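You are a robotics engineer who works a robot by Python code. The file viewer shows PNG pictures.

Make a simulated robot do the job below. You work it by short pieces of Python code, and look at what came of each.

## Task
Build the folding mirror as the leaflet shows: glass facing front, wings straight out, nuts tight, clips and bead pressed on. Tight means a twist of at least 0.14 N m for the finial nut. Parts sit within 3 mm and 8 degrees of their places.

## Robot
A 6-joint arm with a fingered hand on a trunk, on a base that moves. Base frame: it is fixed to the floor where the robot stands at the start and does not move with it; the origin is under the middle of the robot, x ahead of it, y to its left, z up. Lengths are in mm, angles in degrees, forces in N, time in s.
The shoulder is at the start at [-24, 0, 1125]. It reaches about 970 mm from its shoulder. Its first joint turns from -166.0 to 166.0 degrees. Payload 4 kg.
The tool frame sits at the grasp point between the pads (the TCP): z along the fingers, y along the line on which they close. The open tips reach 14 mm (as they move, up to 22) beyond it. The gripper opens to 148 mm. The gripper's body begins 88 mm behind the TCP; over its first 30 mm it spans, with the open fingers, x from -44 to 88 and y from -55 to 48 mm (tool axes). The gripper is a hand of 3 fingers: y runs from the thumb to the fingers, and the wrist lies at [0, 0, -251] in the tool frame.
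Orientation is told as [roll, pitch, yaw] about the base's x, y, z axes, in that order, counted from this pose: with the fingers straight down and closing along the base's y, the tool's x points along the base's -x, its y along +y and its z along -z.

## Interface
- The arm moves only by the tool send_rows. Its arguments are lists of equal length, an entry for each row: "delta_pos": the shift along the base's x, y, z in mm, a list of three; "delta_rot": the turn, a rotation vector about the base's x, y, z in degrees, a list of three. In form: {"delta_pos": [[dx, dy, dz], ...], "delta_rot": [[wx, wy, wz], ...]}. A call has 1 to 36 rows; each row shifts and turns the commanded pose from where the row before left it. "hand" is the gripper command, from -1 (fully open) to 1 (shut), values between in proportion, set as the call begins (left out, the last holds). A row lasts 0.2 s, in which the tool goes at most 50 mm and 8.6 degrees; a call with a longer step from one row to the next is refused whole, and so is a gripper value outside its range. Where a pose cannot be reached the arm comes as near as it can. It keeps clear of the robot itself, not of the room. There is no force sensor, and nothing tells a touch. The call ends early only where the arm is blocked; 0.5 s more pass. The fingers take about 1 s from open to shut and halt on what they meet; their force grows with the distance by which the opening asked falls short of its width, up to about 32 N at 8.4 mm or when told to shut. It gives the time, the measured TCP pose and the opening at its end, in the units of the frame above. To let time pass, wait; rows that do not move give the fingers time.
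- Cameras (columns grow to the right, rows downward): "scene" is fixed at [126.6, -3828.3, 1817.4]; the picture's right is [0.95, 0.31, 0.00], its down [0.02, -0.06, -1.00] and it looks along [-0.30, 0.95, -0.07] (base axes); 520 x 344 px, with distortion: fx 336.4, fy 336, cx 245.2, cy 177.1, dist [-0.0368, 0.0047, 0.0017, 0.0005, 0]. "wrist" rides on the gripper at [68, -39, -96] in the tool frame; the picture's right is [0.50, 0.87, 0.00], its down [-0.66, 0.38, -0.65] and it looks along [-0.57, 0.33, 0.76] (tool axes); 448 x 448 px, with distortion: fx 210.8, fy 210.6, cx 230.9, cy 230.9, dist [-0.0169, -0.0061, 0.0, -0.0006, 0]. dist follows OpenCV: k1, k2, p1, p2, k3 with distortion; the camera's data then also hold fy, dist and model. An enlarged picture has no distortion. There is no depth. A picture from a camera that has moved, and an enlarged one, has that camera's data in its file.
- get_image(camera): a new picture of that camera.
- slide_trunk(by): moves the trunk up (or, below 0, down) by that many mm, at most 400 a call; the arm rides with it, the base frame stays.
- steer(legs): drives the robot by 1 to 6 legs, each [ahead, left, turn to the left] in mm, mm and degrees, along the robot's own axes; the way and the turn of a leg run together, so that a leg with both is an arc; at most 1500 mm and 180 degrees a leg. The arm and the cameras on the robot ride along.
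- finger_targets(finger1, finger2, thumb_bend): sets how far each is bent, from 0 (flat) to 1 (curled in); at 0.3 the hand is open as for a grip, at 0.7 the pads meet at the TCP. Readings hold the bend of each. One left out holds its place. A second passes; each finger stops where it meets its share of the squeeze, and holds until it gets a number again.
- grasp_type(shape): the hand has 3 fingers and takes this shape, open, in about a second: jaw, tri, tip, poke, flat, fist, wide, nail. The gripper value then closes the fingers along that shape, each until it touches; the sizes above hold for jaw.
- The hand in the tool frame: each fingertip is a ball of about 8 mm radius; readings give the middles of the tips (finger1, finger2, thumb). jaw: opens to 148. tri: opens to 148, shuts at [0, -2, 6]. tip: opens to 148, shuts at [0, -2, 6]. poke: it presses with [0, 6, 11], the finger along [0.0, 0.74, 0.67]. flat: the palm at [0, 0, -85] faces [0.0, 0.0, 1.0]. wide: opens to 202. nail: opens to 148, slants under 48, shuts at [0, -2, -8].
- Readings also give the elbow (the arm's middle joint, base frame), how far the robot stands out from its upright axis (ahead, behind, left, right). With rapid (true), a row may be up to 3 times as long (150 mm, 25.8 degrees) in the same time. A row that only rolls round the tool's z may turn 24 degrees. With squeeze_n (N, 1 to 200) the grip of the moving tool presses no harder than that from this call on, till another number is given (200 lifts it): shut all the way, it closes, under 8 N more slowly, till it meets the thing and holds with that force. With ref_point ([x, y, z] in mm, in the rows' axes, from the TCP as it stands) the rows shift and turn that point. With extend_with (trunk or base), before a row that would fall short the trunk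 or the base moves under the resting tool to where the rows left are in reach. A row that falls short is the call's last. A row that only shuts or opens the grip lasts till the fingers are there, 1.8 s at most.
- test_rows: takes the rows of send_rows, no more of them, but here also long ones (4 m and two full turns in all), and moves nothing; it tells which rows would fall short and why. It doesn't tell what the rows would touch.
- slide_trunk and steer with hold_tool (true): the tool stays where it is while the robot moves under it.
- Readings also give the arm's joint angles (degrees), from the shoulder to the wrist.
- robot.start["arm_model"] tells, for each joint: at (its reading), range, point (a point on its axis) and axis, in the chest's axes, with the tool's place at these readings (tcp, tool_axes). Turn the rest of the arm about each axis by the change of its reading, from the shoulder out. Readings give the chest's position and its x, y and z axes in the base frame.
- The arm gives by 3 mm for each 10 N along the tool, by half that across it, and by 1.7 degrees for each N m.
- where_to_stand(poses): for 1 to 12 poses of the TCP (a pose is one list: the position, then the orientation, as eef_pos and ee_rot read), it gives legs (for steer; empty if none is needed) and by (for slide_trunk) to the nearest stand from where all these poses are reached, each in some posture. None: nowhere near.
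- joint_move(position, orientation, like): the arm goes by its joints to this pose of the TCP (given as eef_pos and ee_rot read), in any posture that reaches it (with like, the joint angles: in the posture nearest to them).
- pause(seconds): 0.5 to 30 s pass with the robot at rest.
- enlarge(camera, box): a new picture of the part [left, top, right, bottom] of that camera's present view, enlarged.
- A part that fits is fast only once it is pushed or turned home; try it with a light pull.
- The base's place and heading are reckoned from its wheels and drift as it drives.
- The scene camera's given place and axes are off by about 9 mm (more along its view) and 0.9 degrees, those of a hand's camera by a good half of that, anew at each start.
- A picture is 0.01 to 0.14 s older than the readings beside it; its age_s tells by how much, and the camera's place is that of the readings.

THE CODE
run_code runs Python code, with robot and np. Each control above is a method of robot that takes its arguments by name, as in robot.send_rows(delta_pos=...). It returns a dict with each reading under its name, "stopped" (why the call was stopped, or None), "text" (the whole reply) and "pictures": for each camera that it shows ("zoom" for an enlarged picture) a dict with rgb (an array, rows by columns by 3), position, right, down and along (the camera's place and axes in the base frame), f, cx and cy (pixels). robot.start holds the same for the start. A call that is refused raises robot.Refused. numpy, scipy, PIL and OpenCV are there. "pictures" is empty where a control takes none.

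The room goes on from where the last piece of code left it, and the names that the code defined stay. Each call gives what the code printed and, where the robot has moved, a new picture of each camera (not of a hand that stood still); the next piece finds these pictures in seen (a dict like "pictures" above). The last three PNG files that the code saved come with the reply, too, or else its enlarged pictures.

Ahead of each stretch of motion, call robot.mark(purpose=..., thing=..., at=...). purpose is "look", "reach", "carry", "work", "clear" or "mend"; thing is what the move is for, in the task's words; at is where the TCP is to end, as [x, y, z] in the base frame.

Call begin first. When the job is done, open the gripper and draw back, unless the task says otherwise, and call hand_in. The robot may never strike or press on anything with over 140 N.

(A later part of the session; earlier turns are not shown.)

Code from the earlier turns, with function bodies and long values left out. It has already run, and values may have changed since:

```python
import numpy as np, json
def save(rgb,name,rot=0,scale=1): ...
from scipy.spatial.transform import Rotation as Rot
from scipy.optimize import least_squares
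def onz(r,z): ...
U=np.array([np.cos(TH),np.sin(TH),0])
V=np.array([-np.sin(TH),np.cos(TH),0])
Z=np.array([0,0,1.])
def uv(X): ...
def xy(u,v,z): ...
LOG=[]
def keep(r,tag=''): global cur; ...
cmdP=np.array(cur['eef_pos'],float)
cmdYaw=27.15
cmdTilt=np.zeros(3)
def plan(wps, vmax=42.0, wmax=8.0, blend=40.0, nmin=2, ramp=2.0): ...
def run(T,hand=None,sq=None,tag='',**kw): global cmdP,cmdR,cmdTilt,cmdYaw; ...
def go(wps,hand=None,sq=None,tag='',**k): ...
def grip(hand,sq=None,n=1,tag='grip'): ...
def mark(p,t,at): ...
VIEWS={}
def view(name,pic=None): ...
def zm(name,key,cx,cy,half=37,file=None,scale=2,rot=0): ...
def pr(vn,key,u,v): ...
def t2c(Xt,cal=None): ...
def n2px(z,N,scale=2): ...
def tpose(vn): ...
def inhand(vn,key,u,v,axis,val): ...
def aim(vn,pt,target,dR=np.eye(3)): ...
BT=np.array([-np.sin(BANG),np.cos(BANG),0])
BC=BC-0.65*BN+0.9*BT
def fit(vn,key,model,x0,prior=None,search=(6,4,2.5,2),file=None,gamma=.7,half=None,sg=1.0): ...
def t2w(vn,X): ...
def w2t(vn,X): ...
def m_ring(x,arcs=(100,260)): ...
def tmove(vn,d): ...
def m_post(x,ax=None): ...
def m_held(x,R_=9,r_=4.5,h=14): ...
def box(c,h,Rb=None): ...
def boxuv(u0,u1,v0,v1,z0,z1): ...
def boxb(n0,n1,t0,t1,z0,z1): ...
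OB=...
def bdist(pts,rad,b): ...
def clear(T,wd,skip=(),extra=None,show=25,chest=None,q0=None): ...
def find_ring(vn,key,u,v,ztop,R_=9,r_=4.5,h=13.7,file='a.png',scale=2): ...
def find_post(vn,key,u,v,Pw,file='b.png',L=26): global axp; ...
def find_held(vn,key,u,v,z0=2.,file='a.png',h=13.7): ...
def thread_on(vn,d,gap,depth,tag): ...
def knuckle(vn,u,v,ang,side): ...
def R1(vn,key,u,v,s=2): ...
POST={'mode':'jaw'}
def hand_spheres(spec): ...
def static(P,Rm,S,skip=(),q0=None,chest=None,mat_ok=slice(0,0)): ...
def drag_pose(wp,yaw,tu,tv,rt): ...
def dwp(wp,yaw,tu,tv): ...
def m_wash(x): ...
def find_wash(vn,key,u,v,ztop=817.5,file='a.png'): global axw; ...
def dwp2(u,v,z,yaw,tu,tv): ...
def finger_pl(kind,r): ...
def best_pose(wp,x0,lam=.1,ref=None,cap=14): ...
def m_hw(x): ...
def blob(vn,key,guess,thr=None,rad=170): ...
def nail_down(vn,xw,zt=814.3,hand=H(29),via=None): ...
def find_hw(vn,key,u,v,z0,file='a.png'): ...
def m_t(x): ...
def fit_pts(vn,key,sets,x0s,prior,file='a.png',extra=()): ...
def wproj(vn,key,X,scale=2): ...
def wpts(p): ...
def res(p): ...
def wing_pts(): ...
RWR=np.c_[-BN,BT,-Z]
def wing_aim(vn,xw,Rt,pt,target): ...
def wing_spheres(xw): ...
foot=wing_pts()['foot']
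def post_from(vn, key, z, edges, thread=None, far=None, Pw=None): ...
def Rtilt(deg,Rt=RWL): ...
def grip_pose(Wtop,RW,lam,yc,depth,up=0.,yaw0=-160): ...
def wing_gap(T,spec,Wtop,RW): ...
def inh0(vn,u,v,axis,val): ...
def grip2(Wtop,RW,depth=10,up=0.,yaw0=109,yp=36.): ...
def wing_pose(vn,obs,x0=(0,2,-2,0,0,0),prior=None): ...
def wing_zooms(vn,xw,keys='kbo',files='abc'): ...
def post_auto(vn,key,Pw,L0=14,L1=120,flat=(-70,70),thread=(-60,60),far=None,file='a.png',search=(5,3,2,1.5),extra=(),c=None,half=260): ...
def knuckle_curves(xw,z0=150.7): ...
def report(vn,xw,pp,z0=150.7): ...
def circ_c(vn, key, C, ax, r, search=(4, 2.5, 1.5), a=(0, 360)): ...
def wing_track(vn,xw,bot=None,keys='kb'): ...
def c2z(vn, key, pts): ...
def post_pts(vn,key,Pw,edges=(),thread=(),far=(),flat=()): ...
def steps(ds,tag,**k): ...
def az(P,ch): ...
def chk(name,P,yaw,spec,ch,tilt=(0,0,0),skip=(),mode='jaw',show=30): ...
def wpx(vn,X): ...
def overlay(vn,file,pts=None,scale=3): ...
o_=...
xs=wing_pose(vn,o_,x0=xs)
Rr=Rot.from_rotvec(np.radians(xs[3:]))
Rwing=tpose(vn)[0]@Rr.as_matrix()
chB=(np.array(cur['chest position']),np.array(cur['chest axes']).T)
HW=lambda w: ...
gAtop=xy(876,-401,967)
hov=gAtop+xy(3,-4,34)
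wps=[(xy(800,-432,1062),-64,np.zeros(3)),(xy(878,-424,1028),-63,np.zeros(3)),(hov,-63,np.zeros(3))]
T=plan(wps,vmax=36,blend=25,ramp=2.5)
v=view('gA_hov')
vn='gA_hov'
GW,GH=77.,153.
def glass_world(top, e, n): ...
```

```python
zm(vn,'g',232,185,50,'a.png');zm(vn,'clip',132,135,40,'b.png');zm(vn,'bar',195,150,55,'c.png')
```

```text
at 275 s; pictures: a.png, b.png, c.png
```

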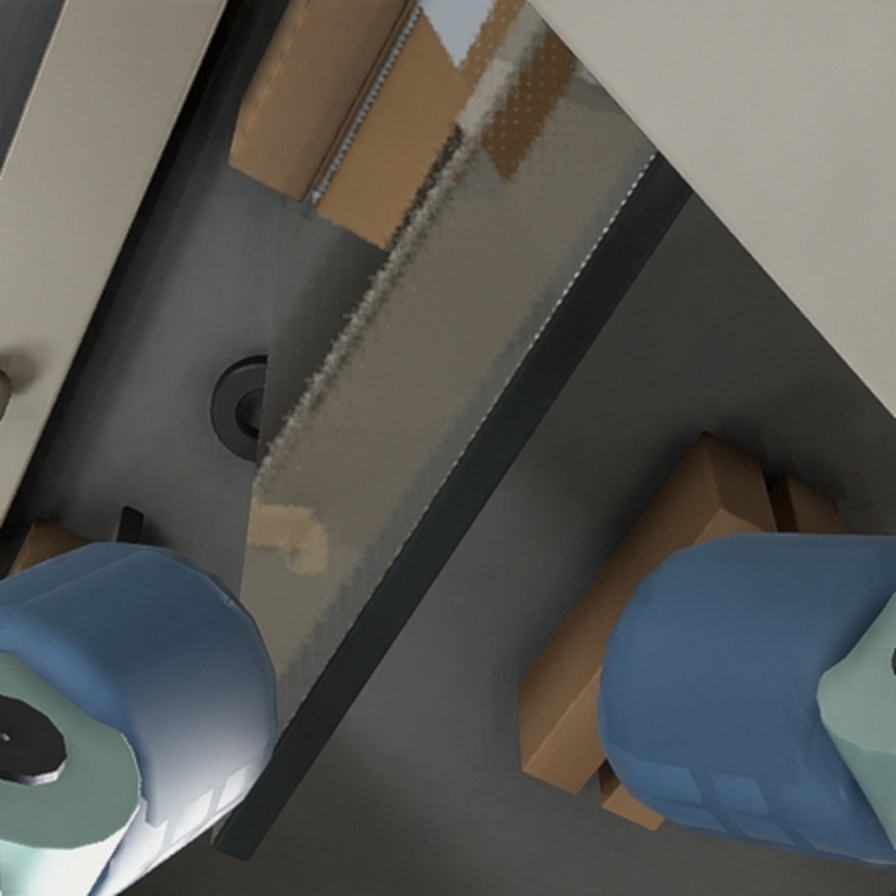

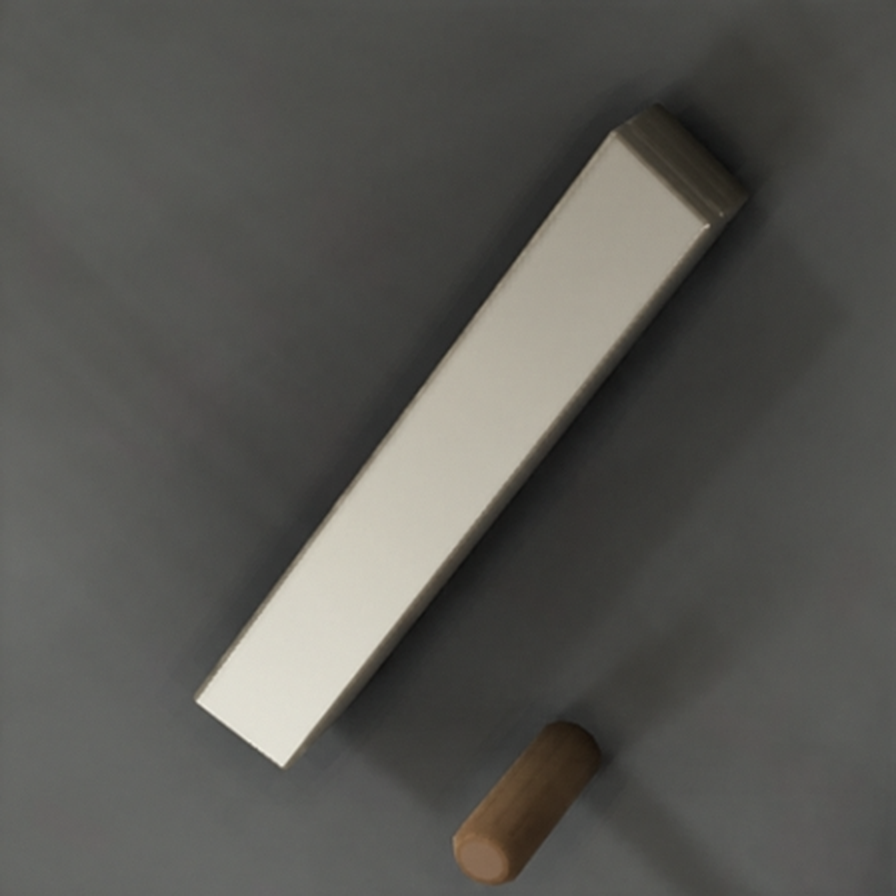

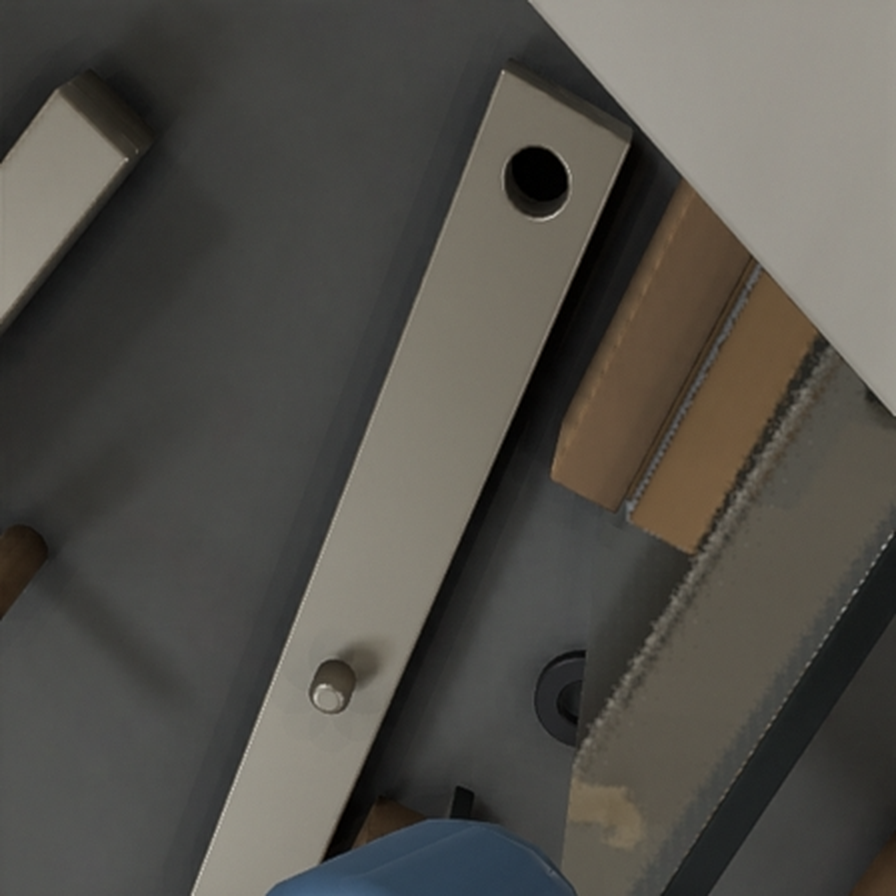

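```python
for zt in (965.5,967):
    print(zt)
    for px in [(657,153),(400,550),(214,846),(692,192),(249,860)]:
        X=onz(pr(vn,'g',*px),zt);print('  ',w2t(vn,X),uv(X))
print('far edge',[uv(onz(pr(vn,'g',*p),z)) for p,z in [((283,200),814),((283,200),820)]])
for px in [(615,133),(709,226),(196,700),(284,767)]: print('clip1',uv(onz(pr(vn,'clip',*px),829.5)))
for px in [(660,103),(750,195)]: print('clip1 bottom',uv(onz(pr(vn,'clip',*px),813.5)))
print('dowel',uv(onz(pr(vn,'clip',570,750),814)),'barL',uv(onz(pr(vn,'bar',537,183),825)),'pin',uv(onz(pr(vn,'bar',331,696),832)))
```

```text
965.5
   [40.17 -4.88 33.4 ] [ 874.49 -365.4   965.5 ]
   [ 3.08 -4.94 33.5 ] [ 874.47 -402.49  965.5 ]
   [-32.98  -4.54  33.59] [ 874.9  -438.55  965.5 ]
   [39.11 -1.16 33.39] [ 878.21 -366.46  965.5 ]
   [-32.91  -0.98  33.58] [ 878.45 -438.48  965.5 ]
967
   [40.55 -5.31 31.9 ] [ 874.06 -365.02  967.  ]
   [ 3.89 -5.36 31.99] [ 874.04 -401.68  967.  ]
   [-31.77  -4.97  32.09] [ 874.47 -437.34  967.  ]
   [39.51 -1.63 31.89] [ 877.74 -366.06  967.  ]
   [-31.71  -1.46  32.08] [ 877.98 -437.27  967.  ]
far edge [array([ 871.83, -438.65,  814.  ]), array([ 871.1 , -436.38,  820.  ])]
clip1 [ 778.64 -417.49  829.5 ]
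clip1 [ 789.43 -421.03  829.5 ]
clip1 [ 751.4  -500.49  829.5 ]
clip1 [ 761.99 -503.87  829.5 ]
clip1 bottom [ 778.59 -417.42  813.5 ]
clip1 bottom [ 789.61 -421.16  813.5 ]
dowel [ 788.78 -493.44  814.  ] barL [ 840.93 -396.05  825.  ] pin [ 844.16 -483.55  832.  ]
at 275 s; pictures: none, as the robot has not moved
```

```python
p1=tmove(vn,[3,-1.5,26]);p=tmove(vn,[3,-3.4,40.3])
mark('reach','wing glass',p)
go([(p1,None),(p,None)],vmax=12,blend=6,tag='gA_down')
v=view('gA_down');vn='gA_down';zm(vn,'g',240,205,55,'a.png');print(cur['fingertips'])
```

```text
gA_down t 276.4 pos [962.7, 39.9, 958.9] uv [ 875.89 -401.51  958.9 ] rot [-0.1, -0.1, -62.9] w 27.4 j [31.9, 38.1, 0.0, 78.4, 4.6, 57.1, -33.2] stop None
   err(meas-cmd) uv [ 0.4  0.6 -1.8] rot [-0.13  0.04  0.1 ] chest [337.5, 59.8, 1128.2]
[[18.4, 11.2, 5.4], [-18.6, 11.4, 4.4], [0.2, -22.4, 6.4]]
at 276 s; pictures: scene, wrist, a.png
```

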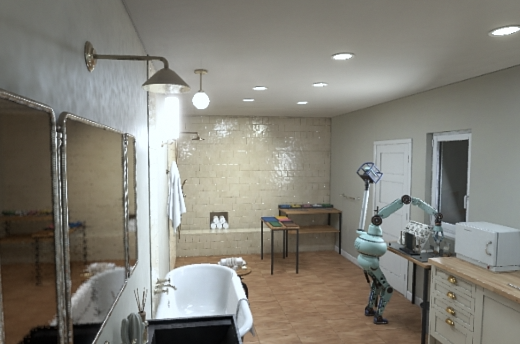

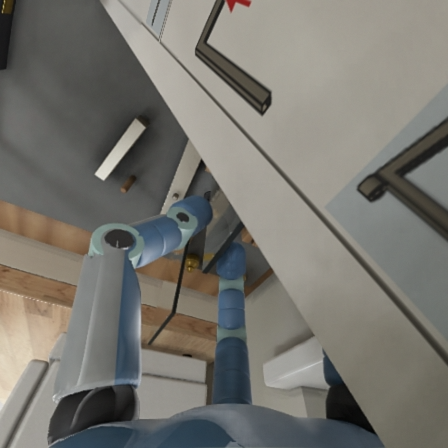

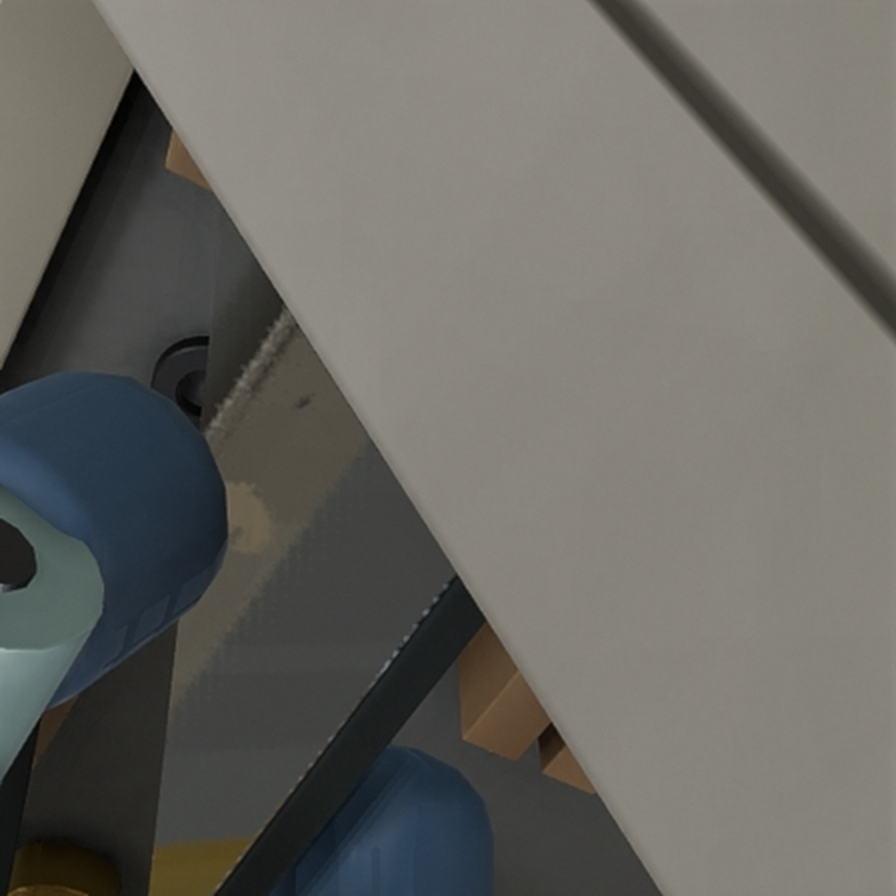

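```python
for px in [(456,575),(216,893),(486,620),(270,895)]: print(inhand(vn,'g',*px,2,-7.7))
keep(robot.finger_targets(thumb_bend=.73),'gA_grip');print(cur['fingertips'],cur['bend'])
v=view('gA_grip');vn='gA_grip';zm(vn,'g',225,225,60,'a.png');
```

```text
[15.54 -2.38 -7.7 ]
[-21.15  -2.26  -7.7 ]
[13.22  1.48 -7.7 ]
[-19.25   1.59  -7.7 ]
gA_grip t 277.7 pos [961.9, 39.6, 957.6] uv [ 875.04 -401.41  957.6 ] rot [-0.2, -0.1, -62.9] w 10.0 j [32.0, 38.1, 0.0, 78.6, 4.5, 57.1, -33.3] stop None
[[18.8, 13.1, 6.4], [-18.6, 13.4, 6.0], [0.8, -3.5, 4.1]] [0.62, 0.62, 0.71]
at 278 s; pictures: scene, wrist, a.png
```

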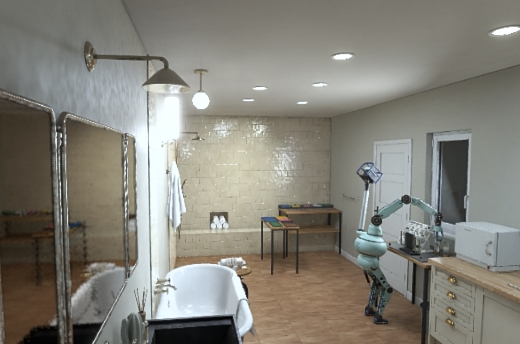

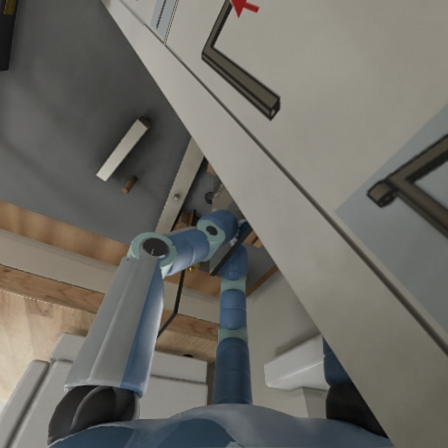

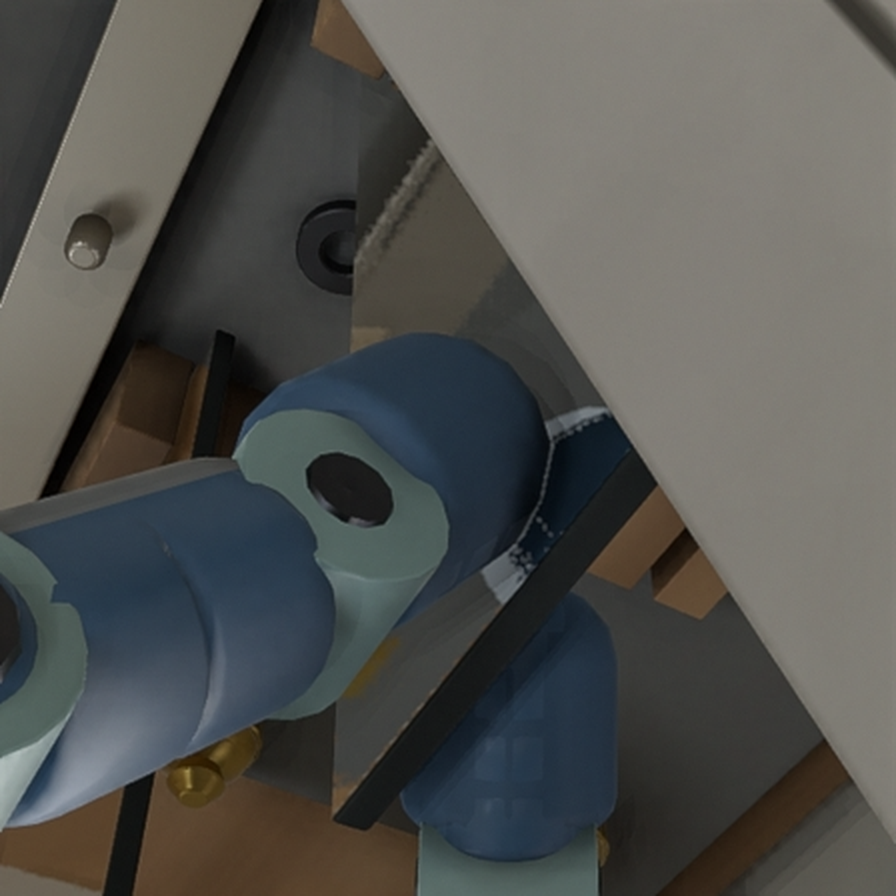

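```python
wps=[(cmdP+xy(0,0,30),None),(cmdP+xy(0,-22,75),None)]
mark('carry','wing glass',wps[-1][0])
go(wps,vmax=16,blend=10,ramp=2.5,tag='gA_lift');print(cur['fingertips'])
v=view('gA_lift');v['sp']=(1.5,.2);vn='gA_lift'
def gl_pts(): 
    return dict(TN=np.array([GW/2,-1.8,0]),TNb=np.array([GW/2,1.8,0]),TF=np.array([-GW/2,-1.8,0]),TFb=np.array([-GW/2,1.8,0]),BN=np.array([GW/2,-1.8,GH]),BNb=np.array([GW/2,1.8,GH]),BF=np.array([-GW/2,-1.8,GH]),BFb=np.array([-GW/2,1.8,GH]),mid=np.array([0,0,GH]))
def gl_zooms(vn,xg_,spec=(('t',[0,0,0],75,'a'),('b',[0,0,GH],48,'b'))):
    Rr=Rot.from_rotvec(np.radians(xg_[3:]));p=VIEWS[vn]['pic']
    for k,pt,h,f in spec:
        n=t2c(xg_[:3]+Rr.apply(pt))[0]*p['f']+[p['cx'],p['cy']];n=np.clip(n,h,447-h);zm(vn,k,n[0],n[1],h,f+'.png')
xG=np.r_[3,4.7,-8.5,0,0,0];gl_zooms(vn,xG)
```

```text
gA_lift t 279.8 pos [974.3, 19.2, 1034.3] uv [ 876.82 -425.22 1034.3 ] rot [-0.1, -0.2, -62.9] w 9.0 j [34.4, 35.3, 0.0, 70.4, 4.4, 68.0, -34.8] stop None
   err(meas-cmd) uv [ 1.33 -1.11 -1.4 ] rot [-0.22 -0.    0.1 ] chest [338.1, 60.7, 1130.3]
[[19.1, 11.0, 5.7], [-19.2, 10.1, 6.3], [0.2, -2.9, 1.6]]
at 280 s; pictures: scene, wrist, a.png, b.png
```

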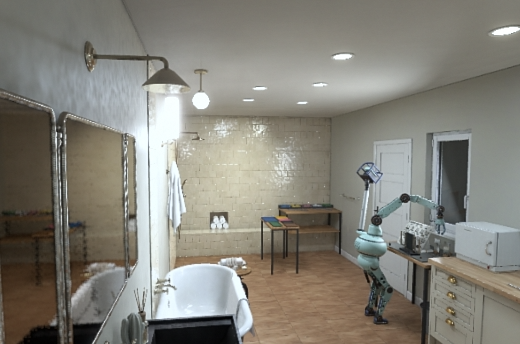

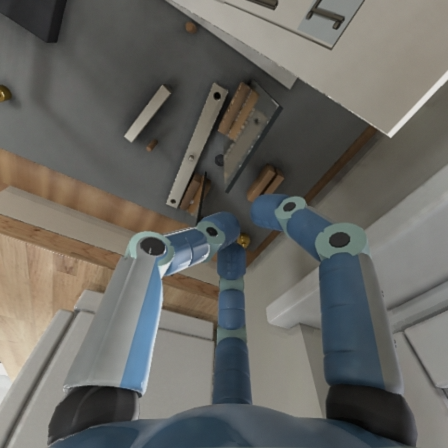

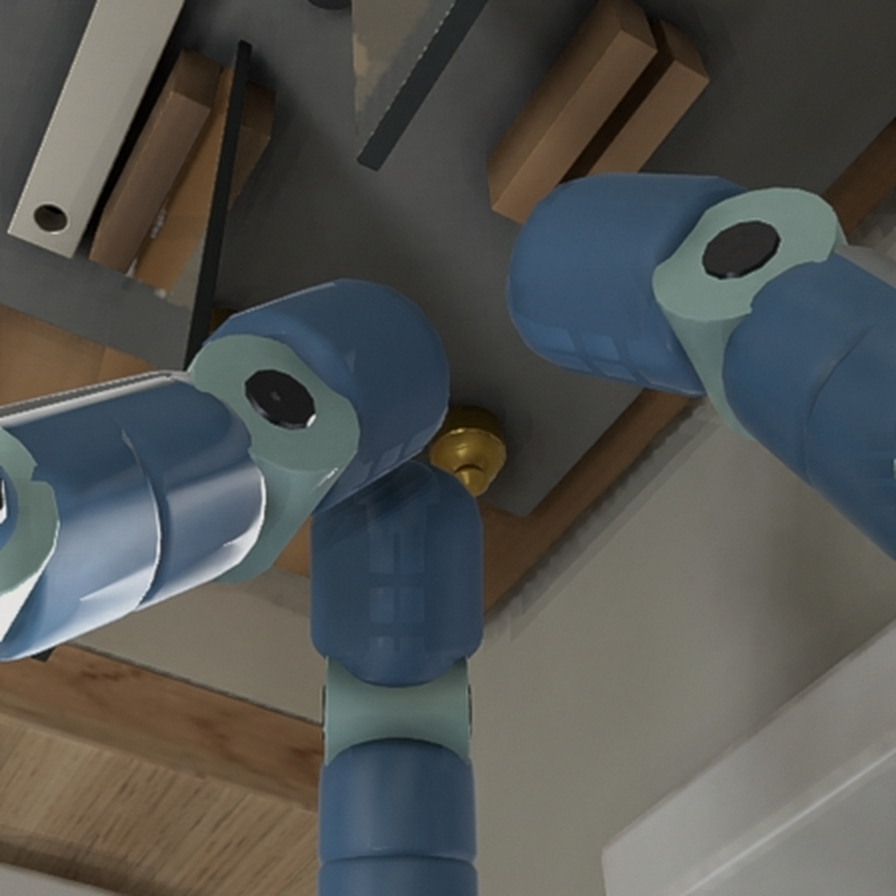

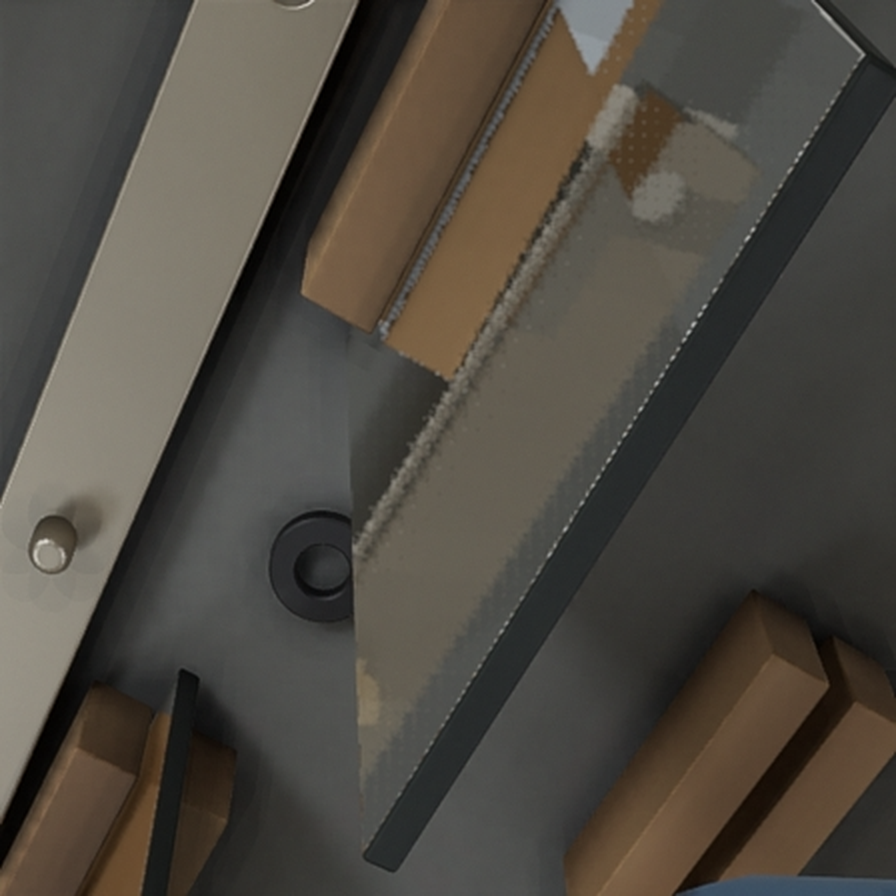

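```python
pts={}
for k,px in dict(TN=(865,54),TF=(362,857),TFb=(395,873)).items():
    X=onz(pr(vn,'b',*px),966.7);pts[k]=X;print(k,uv(X),w2t(vn,X))
mid=(pts['TN']+pts['TF'])/2+1.8*U;print(uv(mid),np.linalg.norm(pts['TN']-pts['TF']))
w=aim(vn,np.array([1,-2.8,-10.]),mid);print(uv(w[0]),w[1:])
wps=[(w[0]+xy(0,-4,42),w[1],w[2]),(w[0]+20*Z,w[1],w[2]),w]
T=plan(wps,vmax=14,blend=10);clear(T,36,skip=['gA'],show=30)
```

```text
TN [ 876.83 -359.26  966.7 ] [66.42  1.06 67.7 ]
TF [ 877.05 -437.77  966.7 ] [-12.09   1.16  67.91]
TFb [ 880.72 -437.73  966.7 ] [-12.05   4.84  67.91]
[ 878.74 -398.51  966.7 ] 78.51460024227575
[ 881.03 -398.15  957.82] (np.float64(-63.0), array([0., 0., 0.]))
clearance {'leaflet': (5.2, 7.0, 'body')} rows 9 | q min [ 32.  35.   0.  71.   5.  57. -35.] max [ 35.  38.   0.  78.   5.  68. -33.]
at 280 s; pictures: none, as the robot has not moved
```

```python
import inspect
print(cur['text'])
print(cmdP,uv(cmdP),cmdYaw,cmdTilt)
for k,b in OB.items(): print(k,b if not isinstance(b,np.ndarray) else b.round(1))
print(w,wps)
print(list(VIEWS.keys())[-20:])
view('g1_re')
save(VIEWS['g1_re']['pic']['rgb'],'a.png',scale=2)
```

```text
t: 279.8
eef_pos: [974.3, 19.2, 1034.3]
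ee_rot: [-0.1, -0.2, -62.9]
gripper_width: 9.0
shape: fingers
bend: [0.62, 0.62, 0.72]
fingertips: [[19.1, 11.0, 5.7], [-19.2, 10.1, 6.3], [0.2, -2.9, 1.6]]
joint angles: [34.4, 35.3, 0.0, 70.4, 4.4, 68.0, -34.8]
elbow: [641.6, 63.4, 1382.0]
joints allow a turn about the tool's z of: [200.0, -130.0]
trunk travel left (down, up): [-275.0, 42.0]
robot x, y, heading: [382.3, 83.7, 28.0]
stands out: [544.0, 278.0, 331.0, 394.0]
chest position: [338.1, 60.7, 1130.3]
chest axes: [[0.8753, 0.4652, -0.1323], [-0.4693, 0.8831, 0.0001], [0.1168, 0.062, 0.9912]]
[ 972.61   19.58 1035.7 ] [ 875.49 -424.11 1035.7 ] -63.0 [0. 0. 0.]
sill (array([1002.79,  398.71,  981.5 ]), array([ 45.5, 500. ,  14.5]), array([[ 0.89, -0.45,  0.  ],
       [ 0.45,  0.89,  0.  ],
       [ 0.  ,  0.  ,  1.  ]]))
wall (array([1171.53,  204.11, 1200.  ]), array([  63.5, 1150. , 1200. ]), array([[ 0.89, -0.45,  0.  ],
       [ 0.45,  0.89,  0.  ],
       [ 0.  ,  0.  ,  1.  ]]))
leaflet (array([777.22, 243.38, 947.  ]), array([150., 211.,   3.]), array([[ 0.45, -0.45, -0.77],
       [ 0.23,  0.89, -0.39],
       [ 0.87,  0.  ,  0.5 ]]))
strutR (array([880.51, 127.66, 857.  ]), array([52.5,  6. , 43. ]), array([[ 0.89, -0.45,  0.  ],
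       [ 0.45,  0.89,  0.  ],
       [ 0.  ,  0.  ,  1.  ]]))
strutL (array([745.  , 393.62, 857.  ]), array([52.5,  7.5, 43. ]), array([[ 0.89, -0.45,  0.  ],
       [ 0.45,  0.89,  0.  ],
       [ 0.  ,  0.  ,  1.  ]]))
counter (array([1210.93, -627.66,  440.  ]), array([279., 391., 440.]), array([[ 0.89, -0.45,  0.  ],
       [ 0.45,  0.89,  0.  ],
       [ 0.  ,  0.  ,  1.  ]]))
appl (array([1265.18, -497.33, 1040.  ]), array([171.5, 282.5, 160. ]), array([[ 0.89, -0.45,  0.  ],
       [ 0.45,  0.89,  0.  ],
       [ 0.  ,  0.  ,  1.  ]]))
gA (array([963.24,  40.18, 891.  ]), array([ 3.5, 39.5, 77. ]), array([[ 0.89, -0.45,  0.  ],
       [ 0.45,  0.89,  0.  ],
       [ 0.  ,  0.  ,  1.  ]]))
gB (array([1026.35,  -83.67,  891.  ]), array([ 3.5, 39.5, 77. ]), array([[ 0.89, -0.45,  0.  ],
       [ 0.45,  0.89,  0.  ],
       [ 0.  ,  0.  ,  1.  ]]))
rackA (array([963.47,  39.74, 824.  ]), array([16.5, 30. , 10. ]), array([[ 0.89, -0.45,  0.  ],
       [ 0.45,  0.89,  0.  ],
       [ 0.  ,  0.  ,  1.  ]]))
rackB (array([1026.12,  -83.22,  824.  ]), array([16.5, 30. , 10. ]), array([[ 0.89, -0.45,  0.  ],
       [ 0.45,  0.89,  0.  ],
       [ 0.  ,  0.  ,  1.  ]]))
rackC (array([1071.84,   20.88,  824.  ]), array([15.5, 31. , 10. ]), array([[ 0.89, -0.45,  0.  ],
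       [ 0.45,  0.89,  0.  ],
       [ 0.  ,  0.  ,  1.  ]]))
frame (array([692.83,   0.9 , 922.  ]), array([ 6., 76., 87.]), array([[ 0.94, -0.33,  0.  ],
       [ 0.33,  0.94,  0.  ],
       [ 0.  ,  0.  ,  1.  ]]))
glass (array([692.83,   0.9 , 927.75]), array([ 2.  , 70.  , 92.75]), array([[ 0.94, -0.33,  0.  ],
       [ 0.33,  0.94,  0.  ],
       [ 0.  ,  0.  ,  1.  ]]))
postR (array([721.84, -82.18, 939.5 ]), array([  4. ,   4. , 104.5]), array([[ 0.94, -0.33,  0.  ],
       [ 0.33,  0.94,  0.  ],
       [ 0.  ,  0.  ,  1.  ]]))
postL (array([663.82,  83.98, 939.5 ]), array([  4. ,   4. , 104.5]), array([[ 0.94, -0.33,  0.  ],
       [ 0.33,  0.94,  0.  ],
       [ 0.  ,  0.  ,  1.  ]]))
base (array([692.83,   0.9 , 824.75]), array([ 51.  , 120.  ,  10.75]), array([[ 0.94, -0.33,  0.  ],
       [ 0.33,  0.94,  0.  ],
       [ 0.  ,  0.  ,  1.  ]]))
dowel1 (array([864.41,  39.21, 830.  ]), array([ 5. ,  5.5, 16. ]), array([[ 0.89, -0.45,  0.  ],
       [ 0.45,  0.89,  0.  ],
       [ 0.  ,  0.  ,  1.  ]]))
dowel2 (array([927.51, -83.52, 830.  ]), array([ 5.5,  5.5, 16. ]), array([[ 0.89, -0.45,  0.  ],
       [ 0.45,  0.89,  0.  ],
       [ 0.  ,  0.  ,  1.  ]]))
bar (array([972.2 , -50.09, 820.  ]), array([11.5, 98. ,  6. ]), array([[ 0.89, -0.45,  0.  ],
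       [ 0.45,  0.89,  0.  ],
       [ 0.  ,  0.  ,  1.  ]]))
fin1 (array([1082.07, -118.13,  828.  ]), array([12.5, 12.5, 14. ]), array([[ 0.89, -0.45,  0.  ],
       [ 0.45,  0.89,  0.  ],
       [ 0.  ,  0.  ,  1.  ]]))
fin2 (array([1160.  ,  -75.05,  828.  ]), array([12.5, 12.5, 14. ]), array([[ 0.89, -0.45,  0.  ],
       [ 0.45,  0.89,  0.  ],
       [ 0.  ,  0.  ,  1.  ]]))
clip2 (array([1016.32,  220.82,  822.  ]), array([44. ,  6. ,  8.5]), array([[-0.1, -1. ,  0. ],
       [ 1. , -0.1,  0. ],
       [ 0. ,  0. ,  1. ]]))
foot (array([796.16, 252.47, 816.  ]), array([ 94. , 210.5,   2. ]), array([[ 0.89, -0.45,  0.  ],
       [ 0.45,  0.89,  0.  ],
       [ 0.  ,  0.  ,  1.  ]]))
wL_in (array([662.  ,  89.17, 928.  ]), array([ 9. , 14.5, 75. ]), array([[ 0.94, -0.33,  0.  ],
       [ 0.33,  0.94,  0.  ],
       [ 0.  ,  0.  ,  1.  ]]))
wL_out (array([632.33, 174.14, 928.  ]), array([ 6. ,  5.5, 75. ]), array([[ 0.94, -0.33,  0.  ],
       [ 0.33,  0.94,  0.  ],
       [ 0.  ,  0.  ,  1.  ]]))
wL_rail (array([645.19, 137.32, 860.  ]), array([ 6. , 44.5,  7. ]), array([[ 0.94, -0.33,  0.  ],
       [ 0.33,  0.94,  0.  ],
       [ 0.  ,  0.  ,  1.  ]]))
bead (array([514.77, 234.23, 830.  ]), array([14., 14., 16.]), array([[ 0.89, -0.45,  0.  ],
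       [ 0.45,  0.89,  0.  ],
       [ 0.  ,  0.  ,  1.  ]]))
wR_in (array([723.66, -87.37, 928.  ]), array([ 9. , 14.5, 75. ]), array([[ 0.94, -0.33,  0.  ],
       [ 0.33,  0.94,  0.  ],
       [ 0.  ,  0.  ,  1.  ]]))
wR_out (array([ 753.33, -172.34,  928.  ]), array([ 6. ,  5.5, 75. ]), array([[ 0.94, -0.33,  0.  ],
       [ 0.33,  0.94,  0.  ],
       [ 0.  ,  0.  ,  1.  ]]))
wR_rail (array([ 740.47, -135.52,  860.  ]), array([ 6. , 44.5,  7. ]), array([[ 0.94, -0.33,  0.  ],
       [ 0.33,  0.94,  0.  ],
       [ 0.  ,  0.  ,  1.  ]]))
(array([965.76,  45.23, 957.82]), np.float64(-63.0), array([0., 0., 0.])) [(array([967.57,  41.66, 999.82]), np.float64(-63.0), array([0., 0., 0.])), (array([965.76,  45.23, 977.82]), np.float64(-63.0), array([0., 0., 0.])), (array([965.76,  45.23, 957.82]), np.float64(-63.0), array([0., 0., 0.]))]
['w1_top', 'w1_top2', 'w1_top3', 'w1_low', 'w1_done', 'B0', 'w2_hov', 'w2_down', 'w2_lift', 'w2_post', 'w2_near', 'w2_in', 'w2_top', 'w2_top2', 'w2_low', 'w2_done', 'gA_hov', 'gA_down', 'gA_grip', 'gA_lift']
at 280 s; pictures: a.png
```

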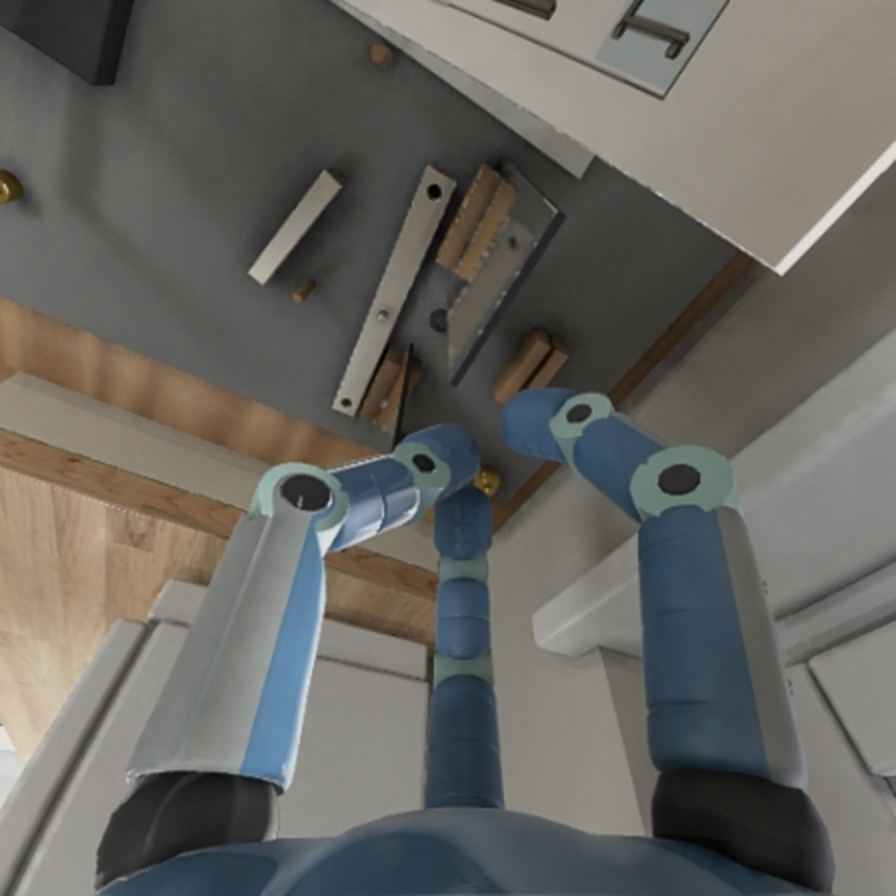

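```python
Pg=xy(881,-404.5,957.8)
wps=[(xy(881,-408,1003),-63.,np.zeros(3)),(Pg+20*Z,-63.,np.zeros(3)),(Pg,-63.,np.zeros(3))]
T=plan(wps,vmax=16,blend=15);POST['mode']='jaw'
clear(T,36,skip=('gA',))
print(uv(T[:,:3]) if False else [uv(t[:3]).round(1) for t in T])
```

```text
clearance {'leaflet': (5.5, 8.0, 'cam')} rows 8 | q min [ 32.  35.   0.  71.   5.  58. -35.] max [ 35.  39.   0.  77.   5.  68. -33.]
[array([ 875.5, -424.1, 1035.7]), array([ 876. , -422.6, 1032.7]), array([ 877.5, -418.1, 1023.6]), array([ 879.5, -412.3, 1011.4]), array([ 880.8, -407.9,  998.5]), array([ 881. , -405.6,  985.1]), array([ 881. , -404.6,  971.5]), array([ 881. , -404.5,  961.2]), array([ 881. , -404.5,  957.8])]
at 280 s; pictures: none, as the robot has not moved
```

```python
mark('mend','wing glass',Pg)
r=run(T,hand=HW(36),sq=20,tag='gA_down2')
print(r['fingertips'],r['shape'])
view('gA_down2')['sp']=(1.5,.2)
top=xy(878.7,-398.5,966.7);print(w2t('gA_down2',top))
save(VIEWS['gA_down2']['pic']['rgb'],'a.png',scale=2)
```

```text
gA_down2 t 281.6 pos [969.4, 40.3, 956.7] uv [ 882.04 -404.19  956.7 ] rot [-0.1, -0.1, -62.9] w 35.4 j [31.8, 39.1, 0.0, 76.9, 4.5, 57.6, -33.1] stop None
   err(meas-cmd) uv [ 1.04  0.31 -1.1 ] rot [-0.13  0.04  0.1 ] chest [338.1, 60.8, 1130.3]
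[[21.4, 13.3, 5.8], [-21.7, 12.3, 5.8], [-0.2, -26.4, 6.1]] wide
[ 5.73 -3.18 -9.59]
at 282 s; pictures: scene, wrist, a.png
```

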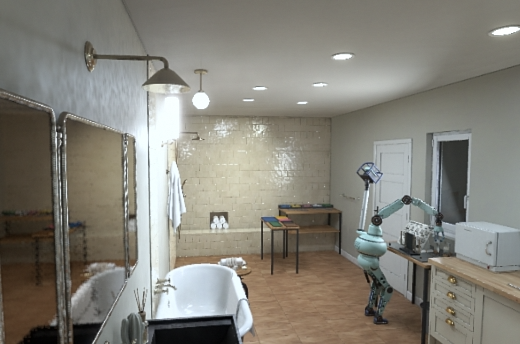

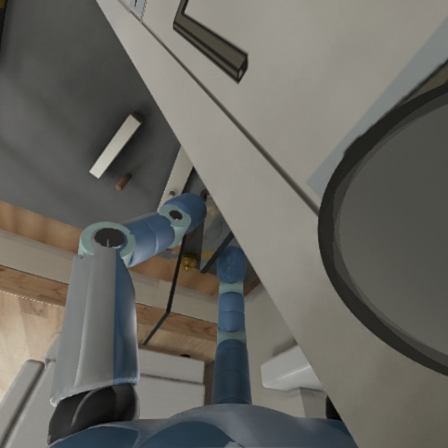

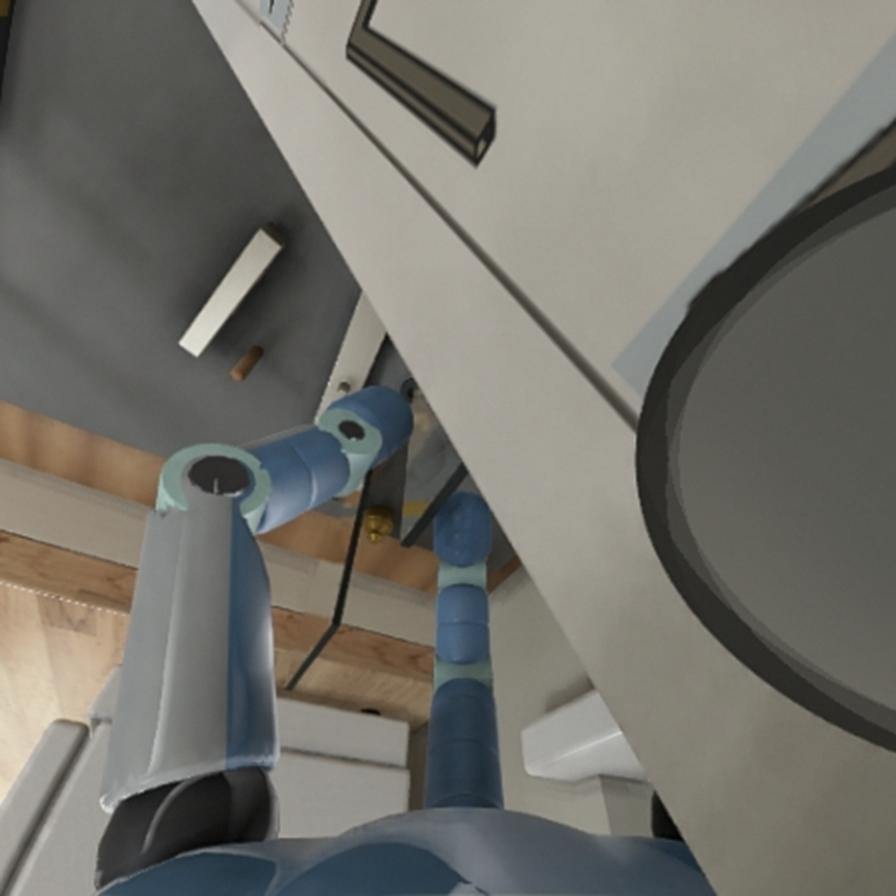

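```python
mark('reach','wing glass',Pg)
r=grip(1,sq=20,tag='gA_grip2')
print(r['fingertips'],r['bend'],r['gripper_width'])
view('gA_grip2')['sp']=(1.5,.2)
zm('gA_grip2','t',215,240,50,'a.png')
```

```text
gA_grip2 t 283.3 pos [969.3, 40.0, 957.1] uv [ 881.81 -404.41  957.1 ] rot [-0.1, -0.2, -62.9] w 5.9 j [31.8, 39.0, 0.0, 77.0, 4.5, 57.6, -33.1] stop None
   err(meas-cmd) uv [ 0.81  0.09 -0.7 ] rot [-0.22 -0.    0.1 ] chest [338.0, 60.7, 1130.3]
[[8.3, 4.4, 4.8], [-6.0, 4.2, 6.8], [-0.2, -13.9, 7.1]] [0.69, 0.7, 0.67] 5.9
at 283 s; pictures: scene, wrist, a.png
```

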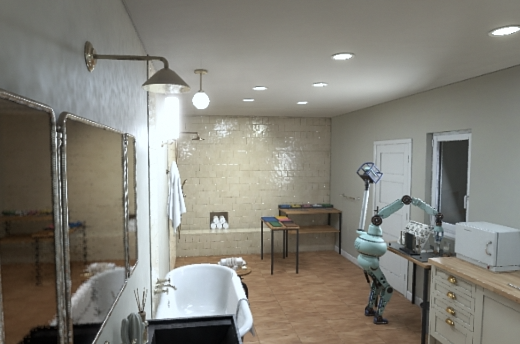

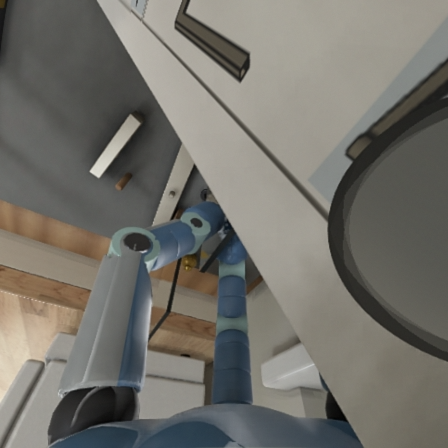

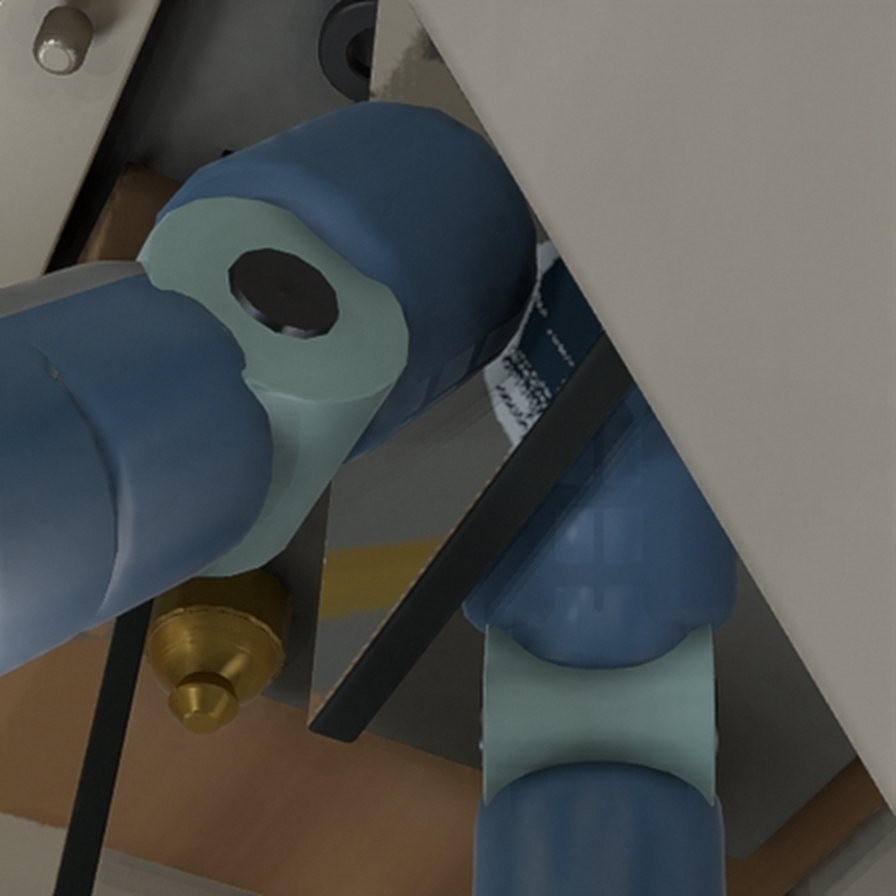

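```python
WRc=BC+BT*(-143);print(uv(WRc))
mark('carry','wing glass',WRc*[1,1,0]+Z*1160)
r=go([(cmdP+Z*28,None),(cmdP+Z*70-V*12-U*6,None)],vmax=20,blend=10,tag='gA_lift2')
print(r['fingertips'],r['bend'],r['gripper_width'])
view('gA_lift2')['sp']=(1.5,.2)
xG=np.array([5.7,-4.8,-9.6,0,0,0.])
gl_zooms('gA_lift2',xG)
```

```text
[ 598.44 -455.43    0.  ]
gA_lift2 t 284.9 pos [969.9, 25.8, 1027.2] uv [ 875.9  -417.34 1027.2 ] rot [0.0, -0.2, -62.9] w 6.0 j [33.7, 34.9, 0.0, 72.4, 4.4, 66.3, -34.3] stop None
   err(meas-cmd) uv [ 0.9  -0.84 -0.6 ] rot [-0.18 -0.09  0.1 ] chest [338.2, 60.7, 1130.3]
[[5.8, 3.7, 3.8], [-3.7, 4.5, 5.0], [0.6, -10.7, 5.2]] [0.71, 0.71, 0.68] 6.0
at 285 s; pictures: scene, wrist, a.png, b.png
```

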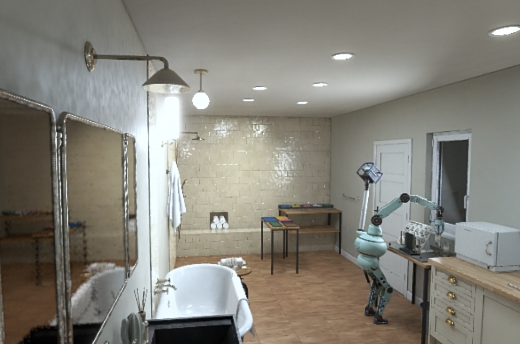

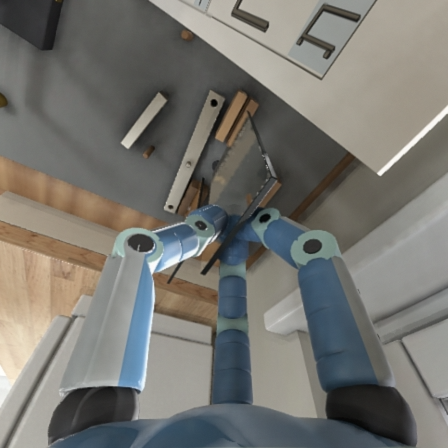

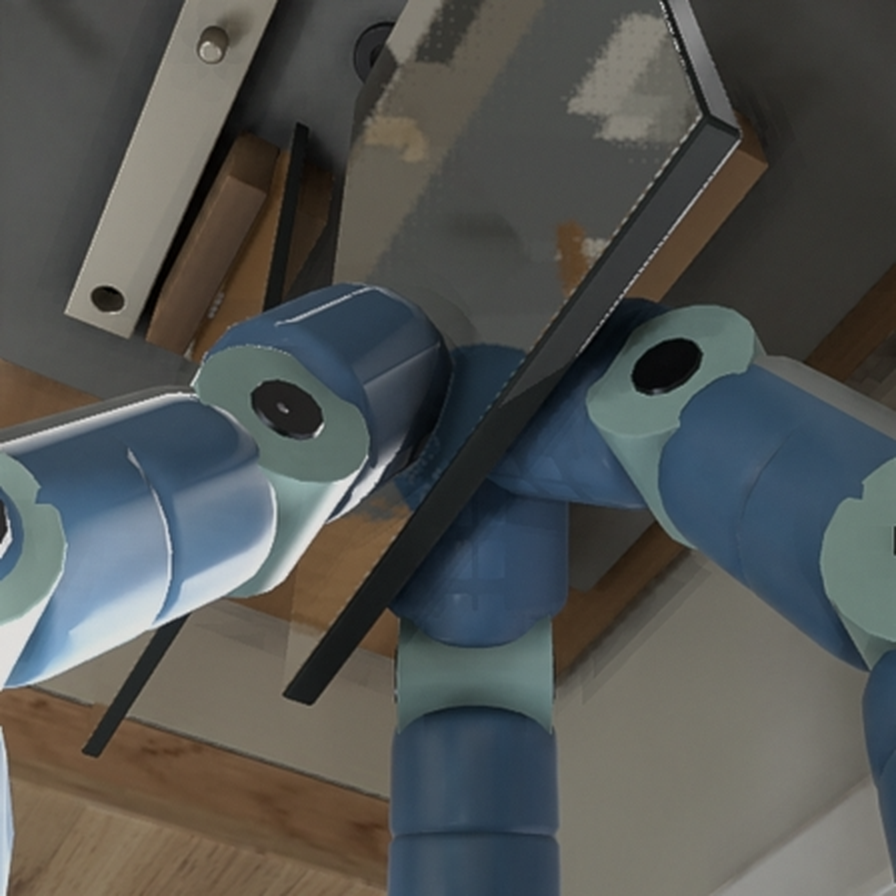

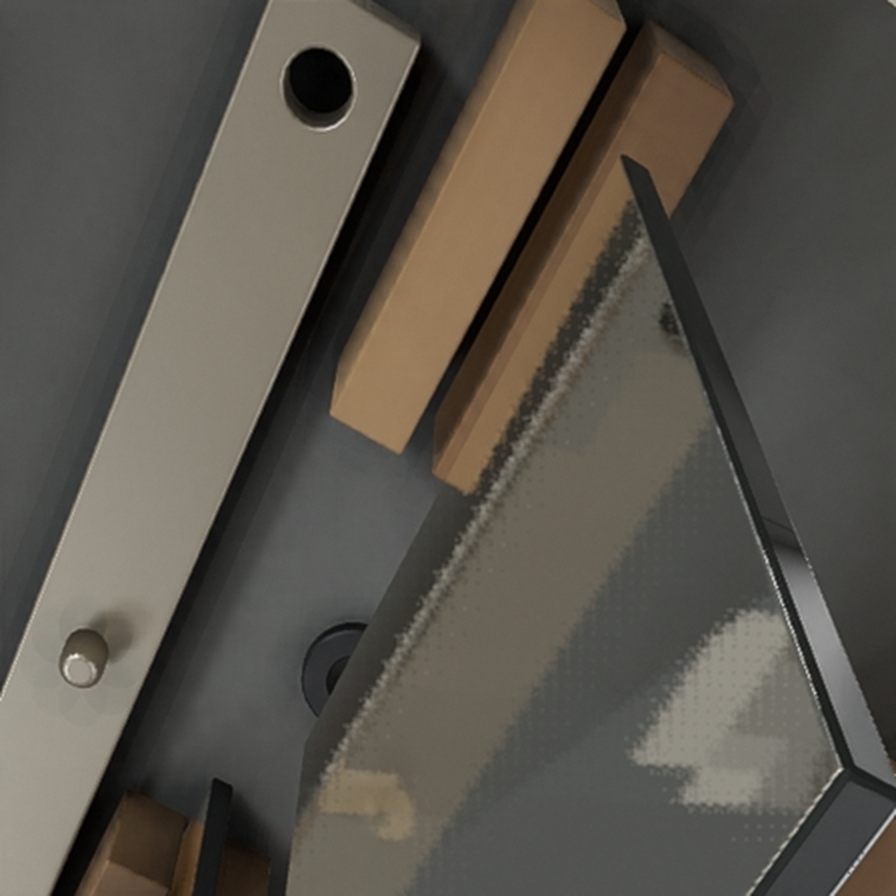

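```python
def gl_fit(vn,obs,x0,free=False):
    def M_(W,Hh): return dict(TN=[W/2,-1.8,0],TNb=[W/2,1.8,0],TF=[-W/2,-1.8,0],TFb=[-W/2,1.8,0],BN=[W/2,-1.8,Hh],BNb=[W/2,1.8,Hh],BF=[-W/2,-1.8,Hh],BFb=[-W/2,1.8,Hh])
    def f(x):
        M=M_(x[6],x[7]);Rr=Rot.from_rotvec(np.radians(x[3:6]));r=[]
        for key,d in obs.items():
            z=VIEWS[vn]['zs'][key]
            for k,px in d.items(): r+=list((n2px(z,t2c(x[:3]+Rr.apply(M[k])),2)[0]-px)/1.5)
        return np.r_[r,(x[6]-GW)/(1.0 if free else .3),(x[7]-GH)/(2 if free else .5)]
    s=least_squares(f,np.r_[x0,GW,GH],loss='soft_l1');x=s.x;sd=np.sqrt(np.diag(np.linalg.inv(s.jac.T@s.jac)))
    Rr=Rot.from_rotvec(np.radians(x[3:6]))
    print('glass',x.round(2),'sd',sd.round(2),'res',(s.fun*1.5).round(1),'bottom mid',(x[:3]+Rr.apply([0,0,x[7]])).round(2));return x[:6]
obs={'t':dict(TN=(703,112),TNb=(739,133),TF=(282,695),TFb=(311,704)),'b':dict(BN=(621,155),BNb=(644,167),BF=(304,741),TN=(843,767))}
xG=gl_fit('gA_lift2',obs,xG);_=gl_fit('gA_lift2',obs,xG,True)
```

```text
glass [  7.52  -3.73 -12.39  -0.01  -1.05  -0.44  77.34 152.77] sd [0.37 0.23 0.49 0.08 0.09 0.11 0.41 0.54] res [-0.3  1.2  2.1  1.7 -0.5 -0.4  0.5  0.6 -3.6 -1.   1.2  5.2  0.5 -1.  -0.6 -3.2  1.7 -0.7] bottom mid [  4.72  -3.7  140.35]
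glass [  6.94  -3.4  -11.66   0.05  -0.95  -0.48  78.05 153.14] sd [0.82 0.47 1.06 0.1  0.15 0.12 0.96 1.7 ] res [-0.3  1.4  1.8  1.7 -0.4 -0.5  0.4  0.3 -2.9 -2.7  1.9  3.5  0.1 -0.  -0.6 -2.9  1.6  0.1] bottom mid [  4.4   -3.53 141.46]
at 285 s; pictures: none, as the robot has not moved
```

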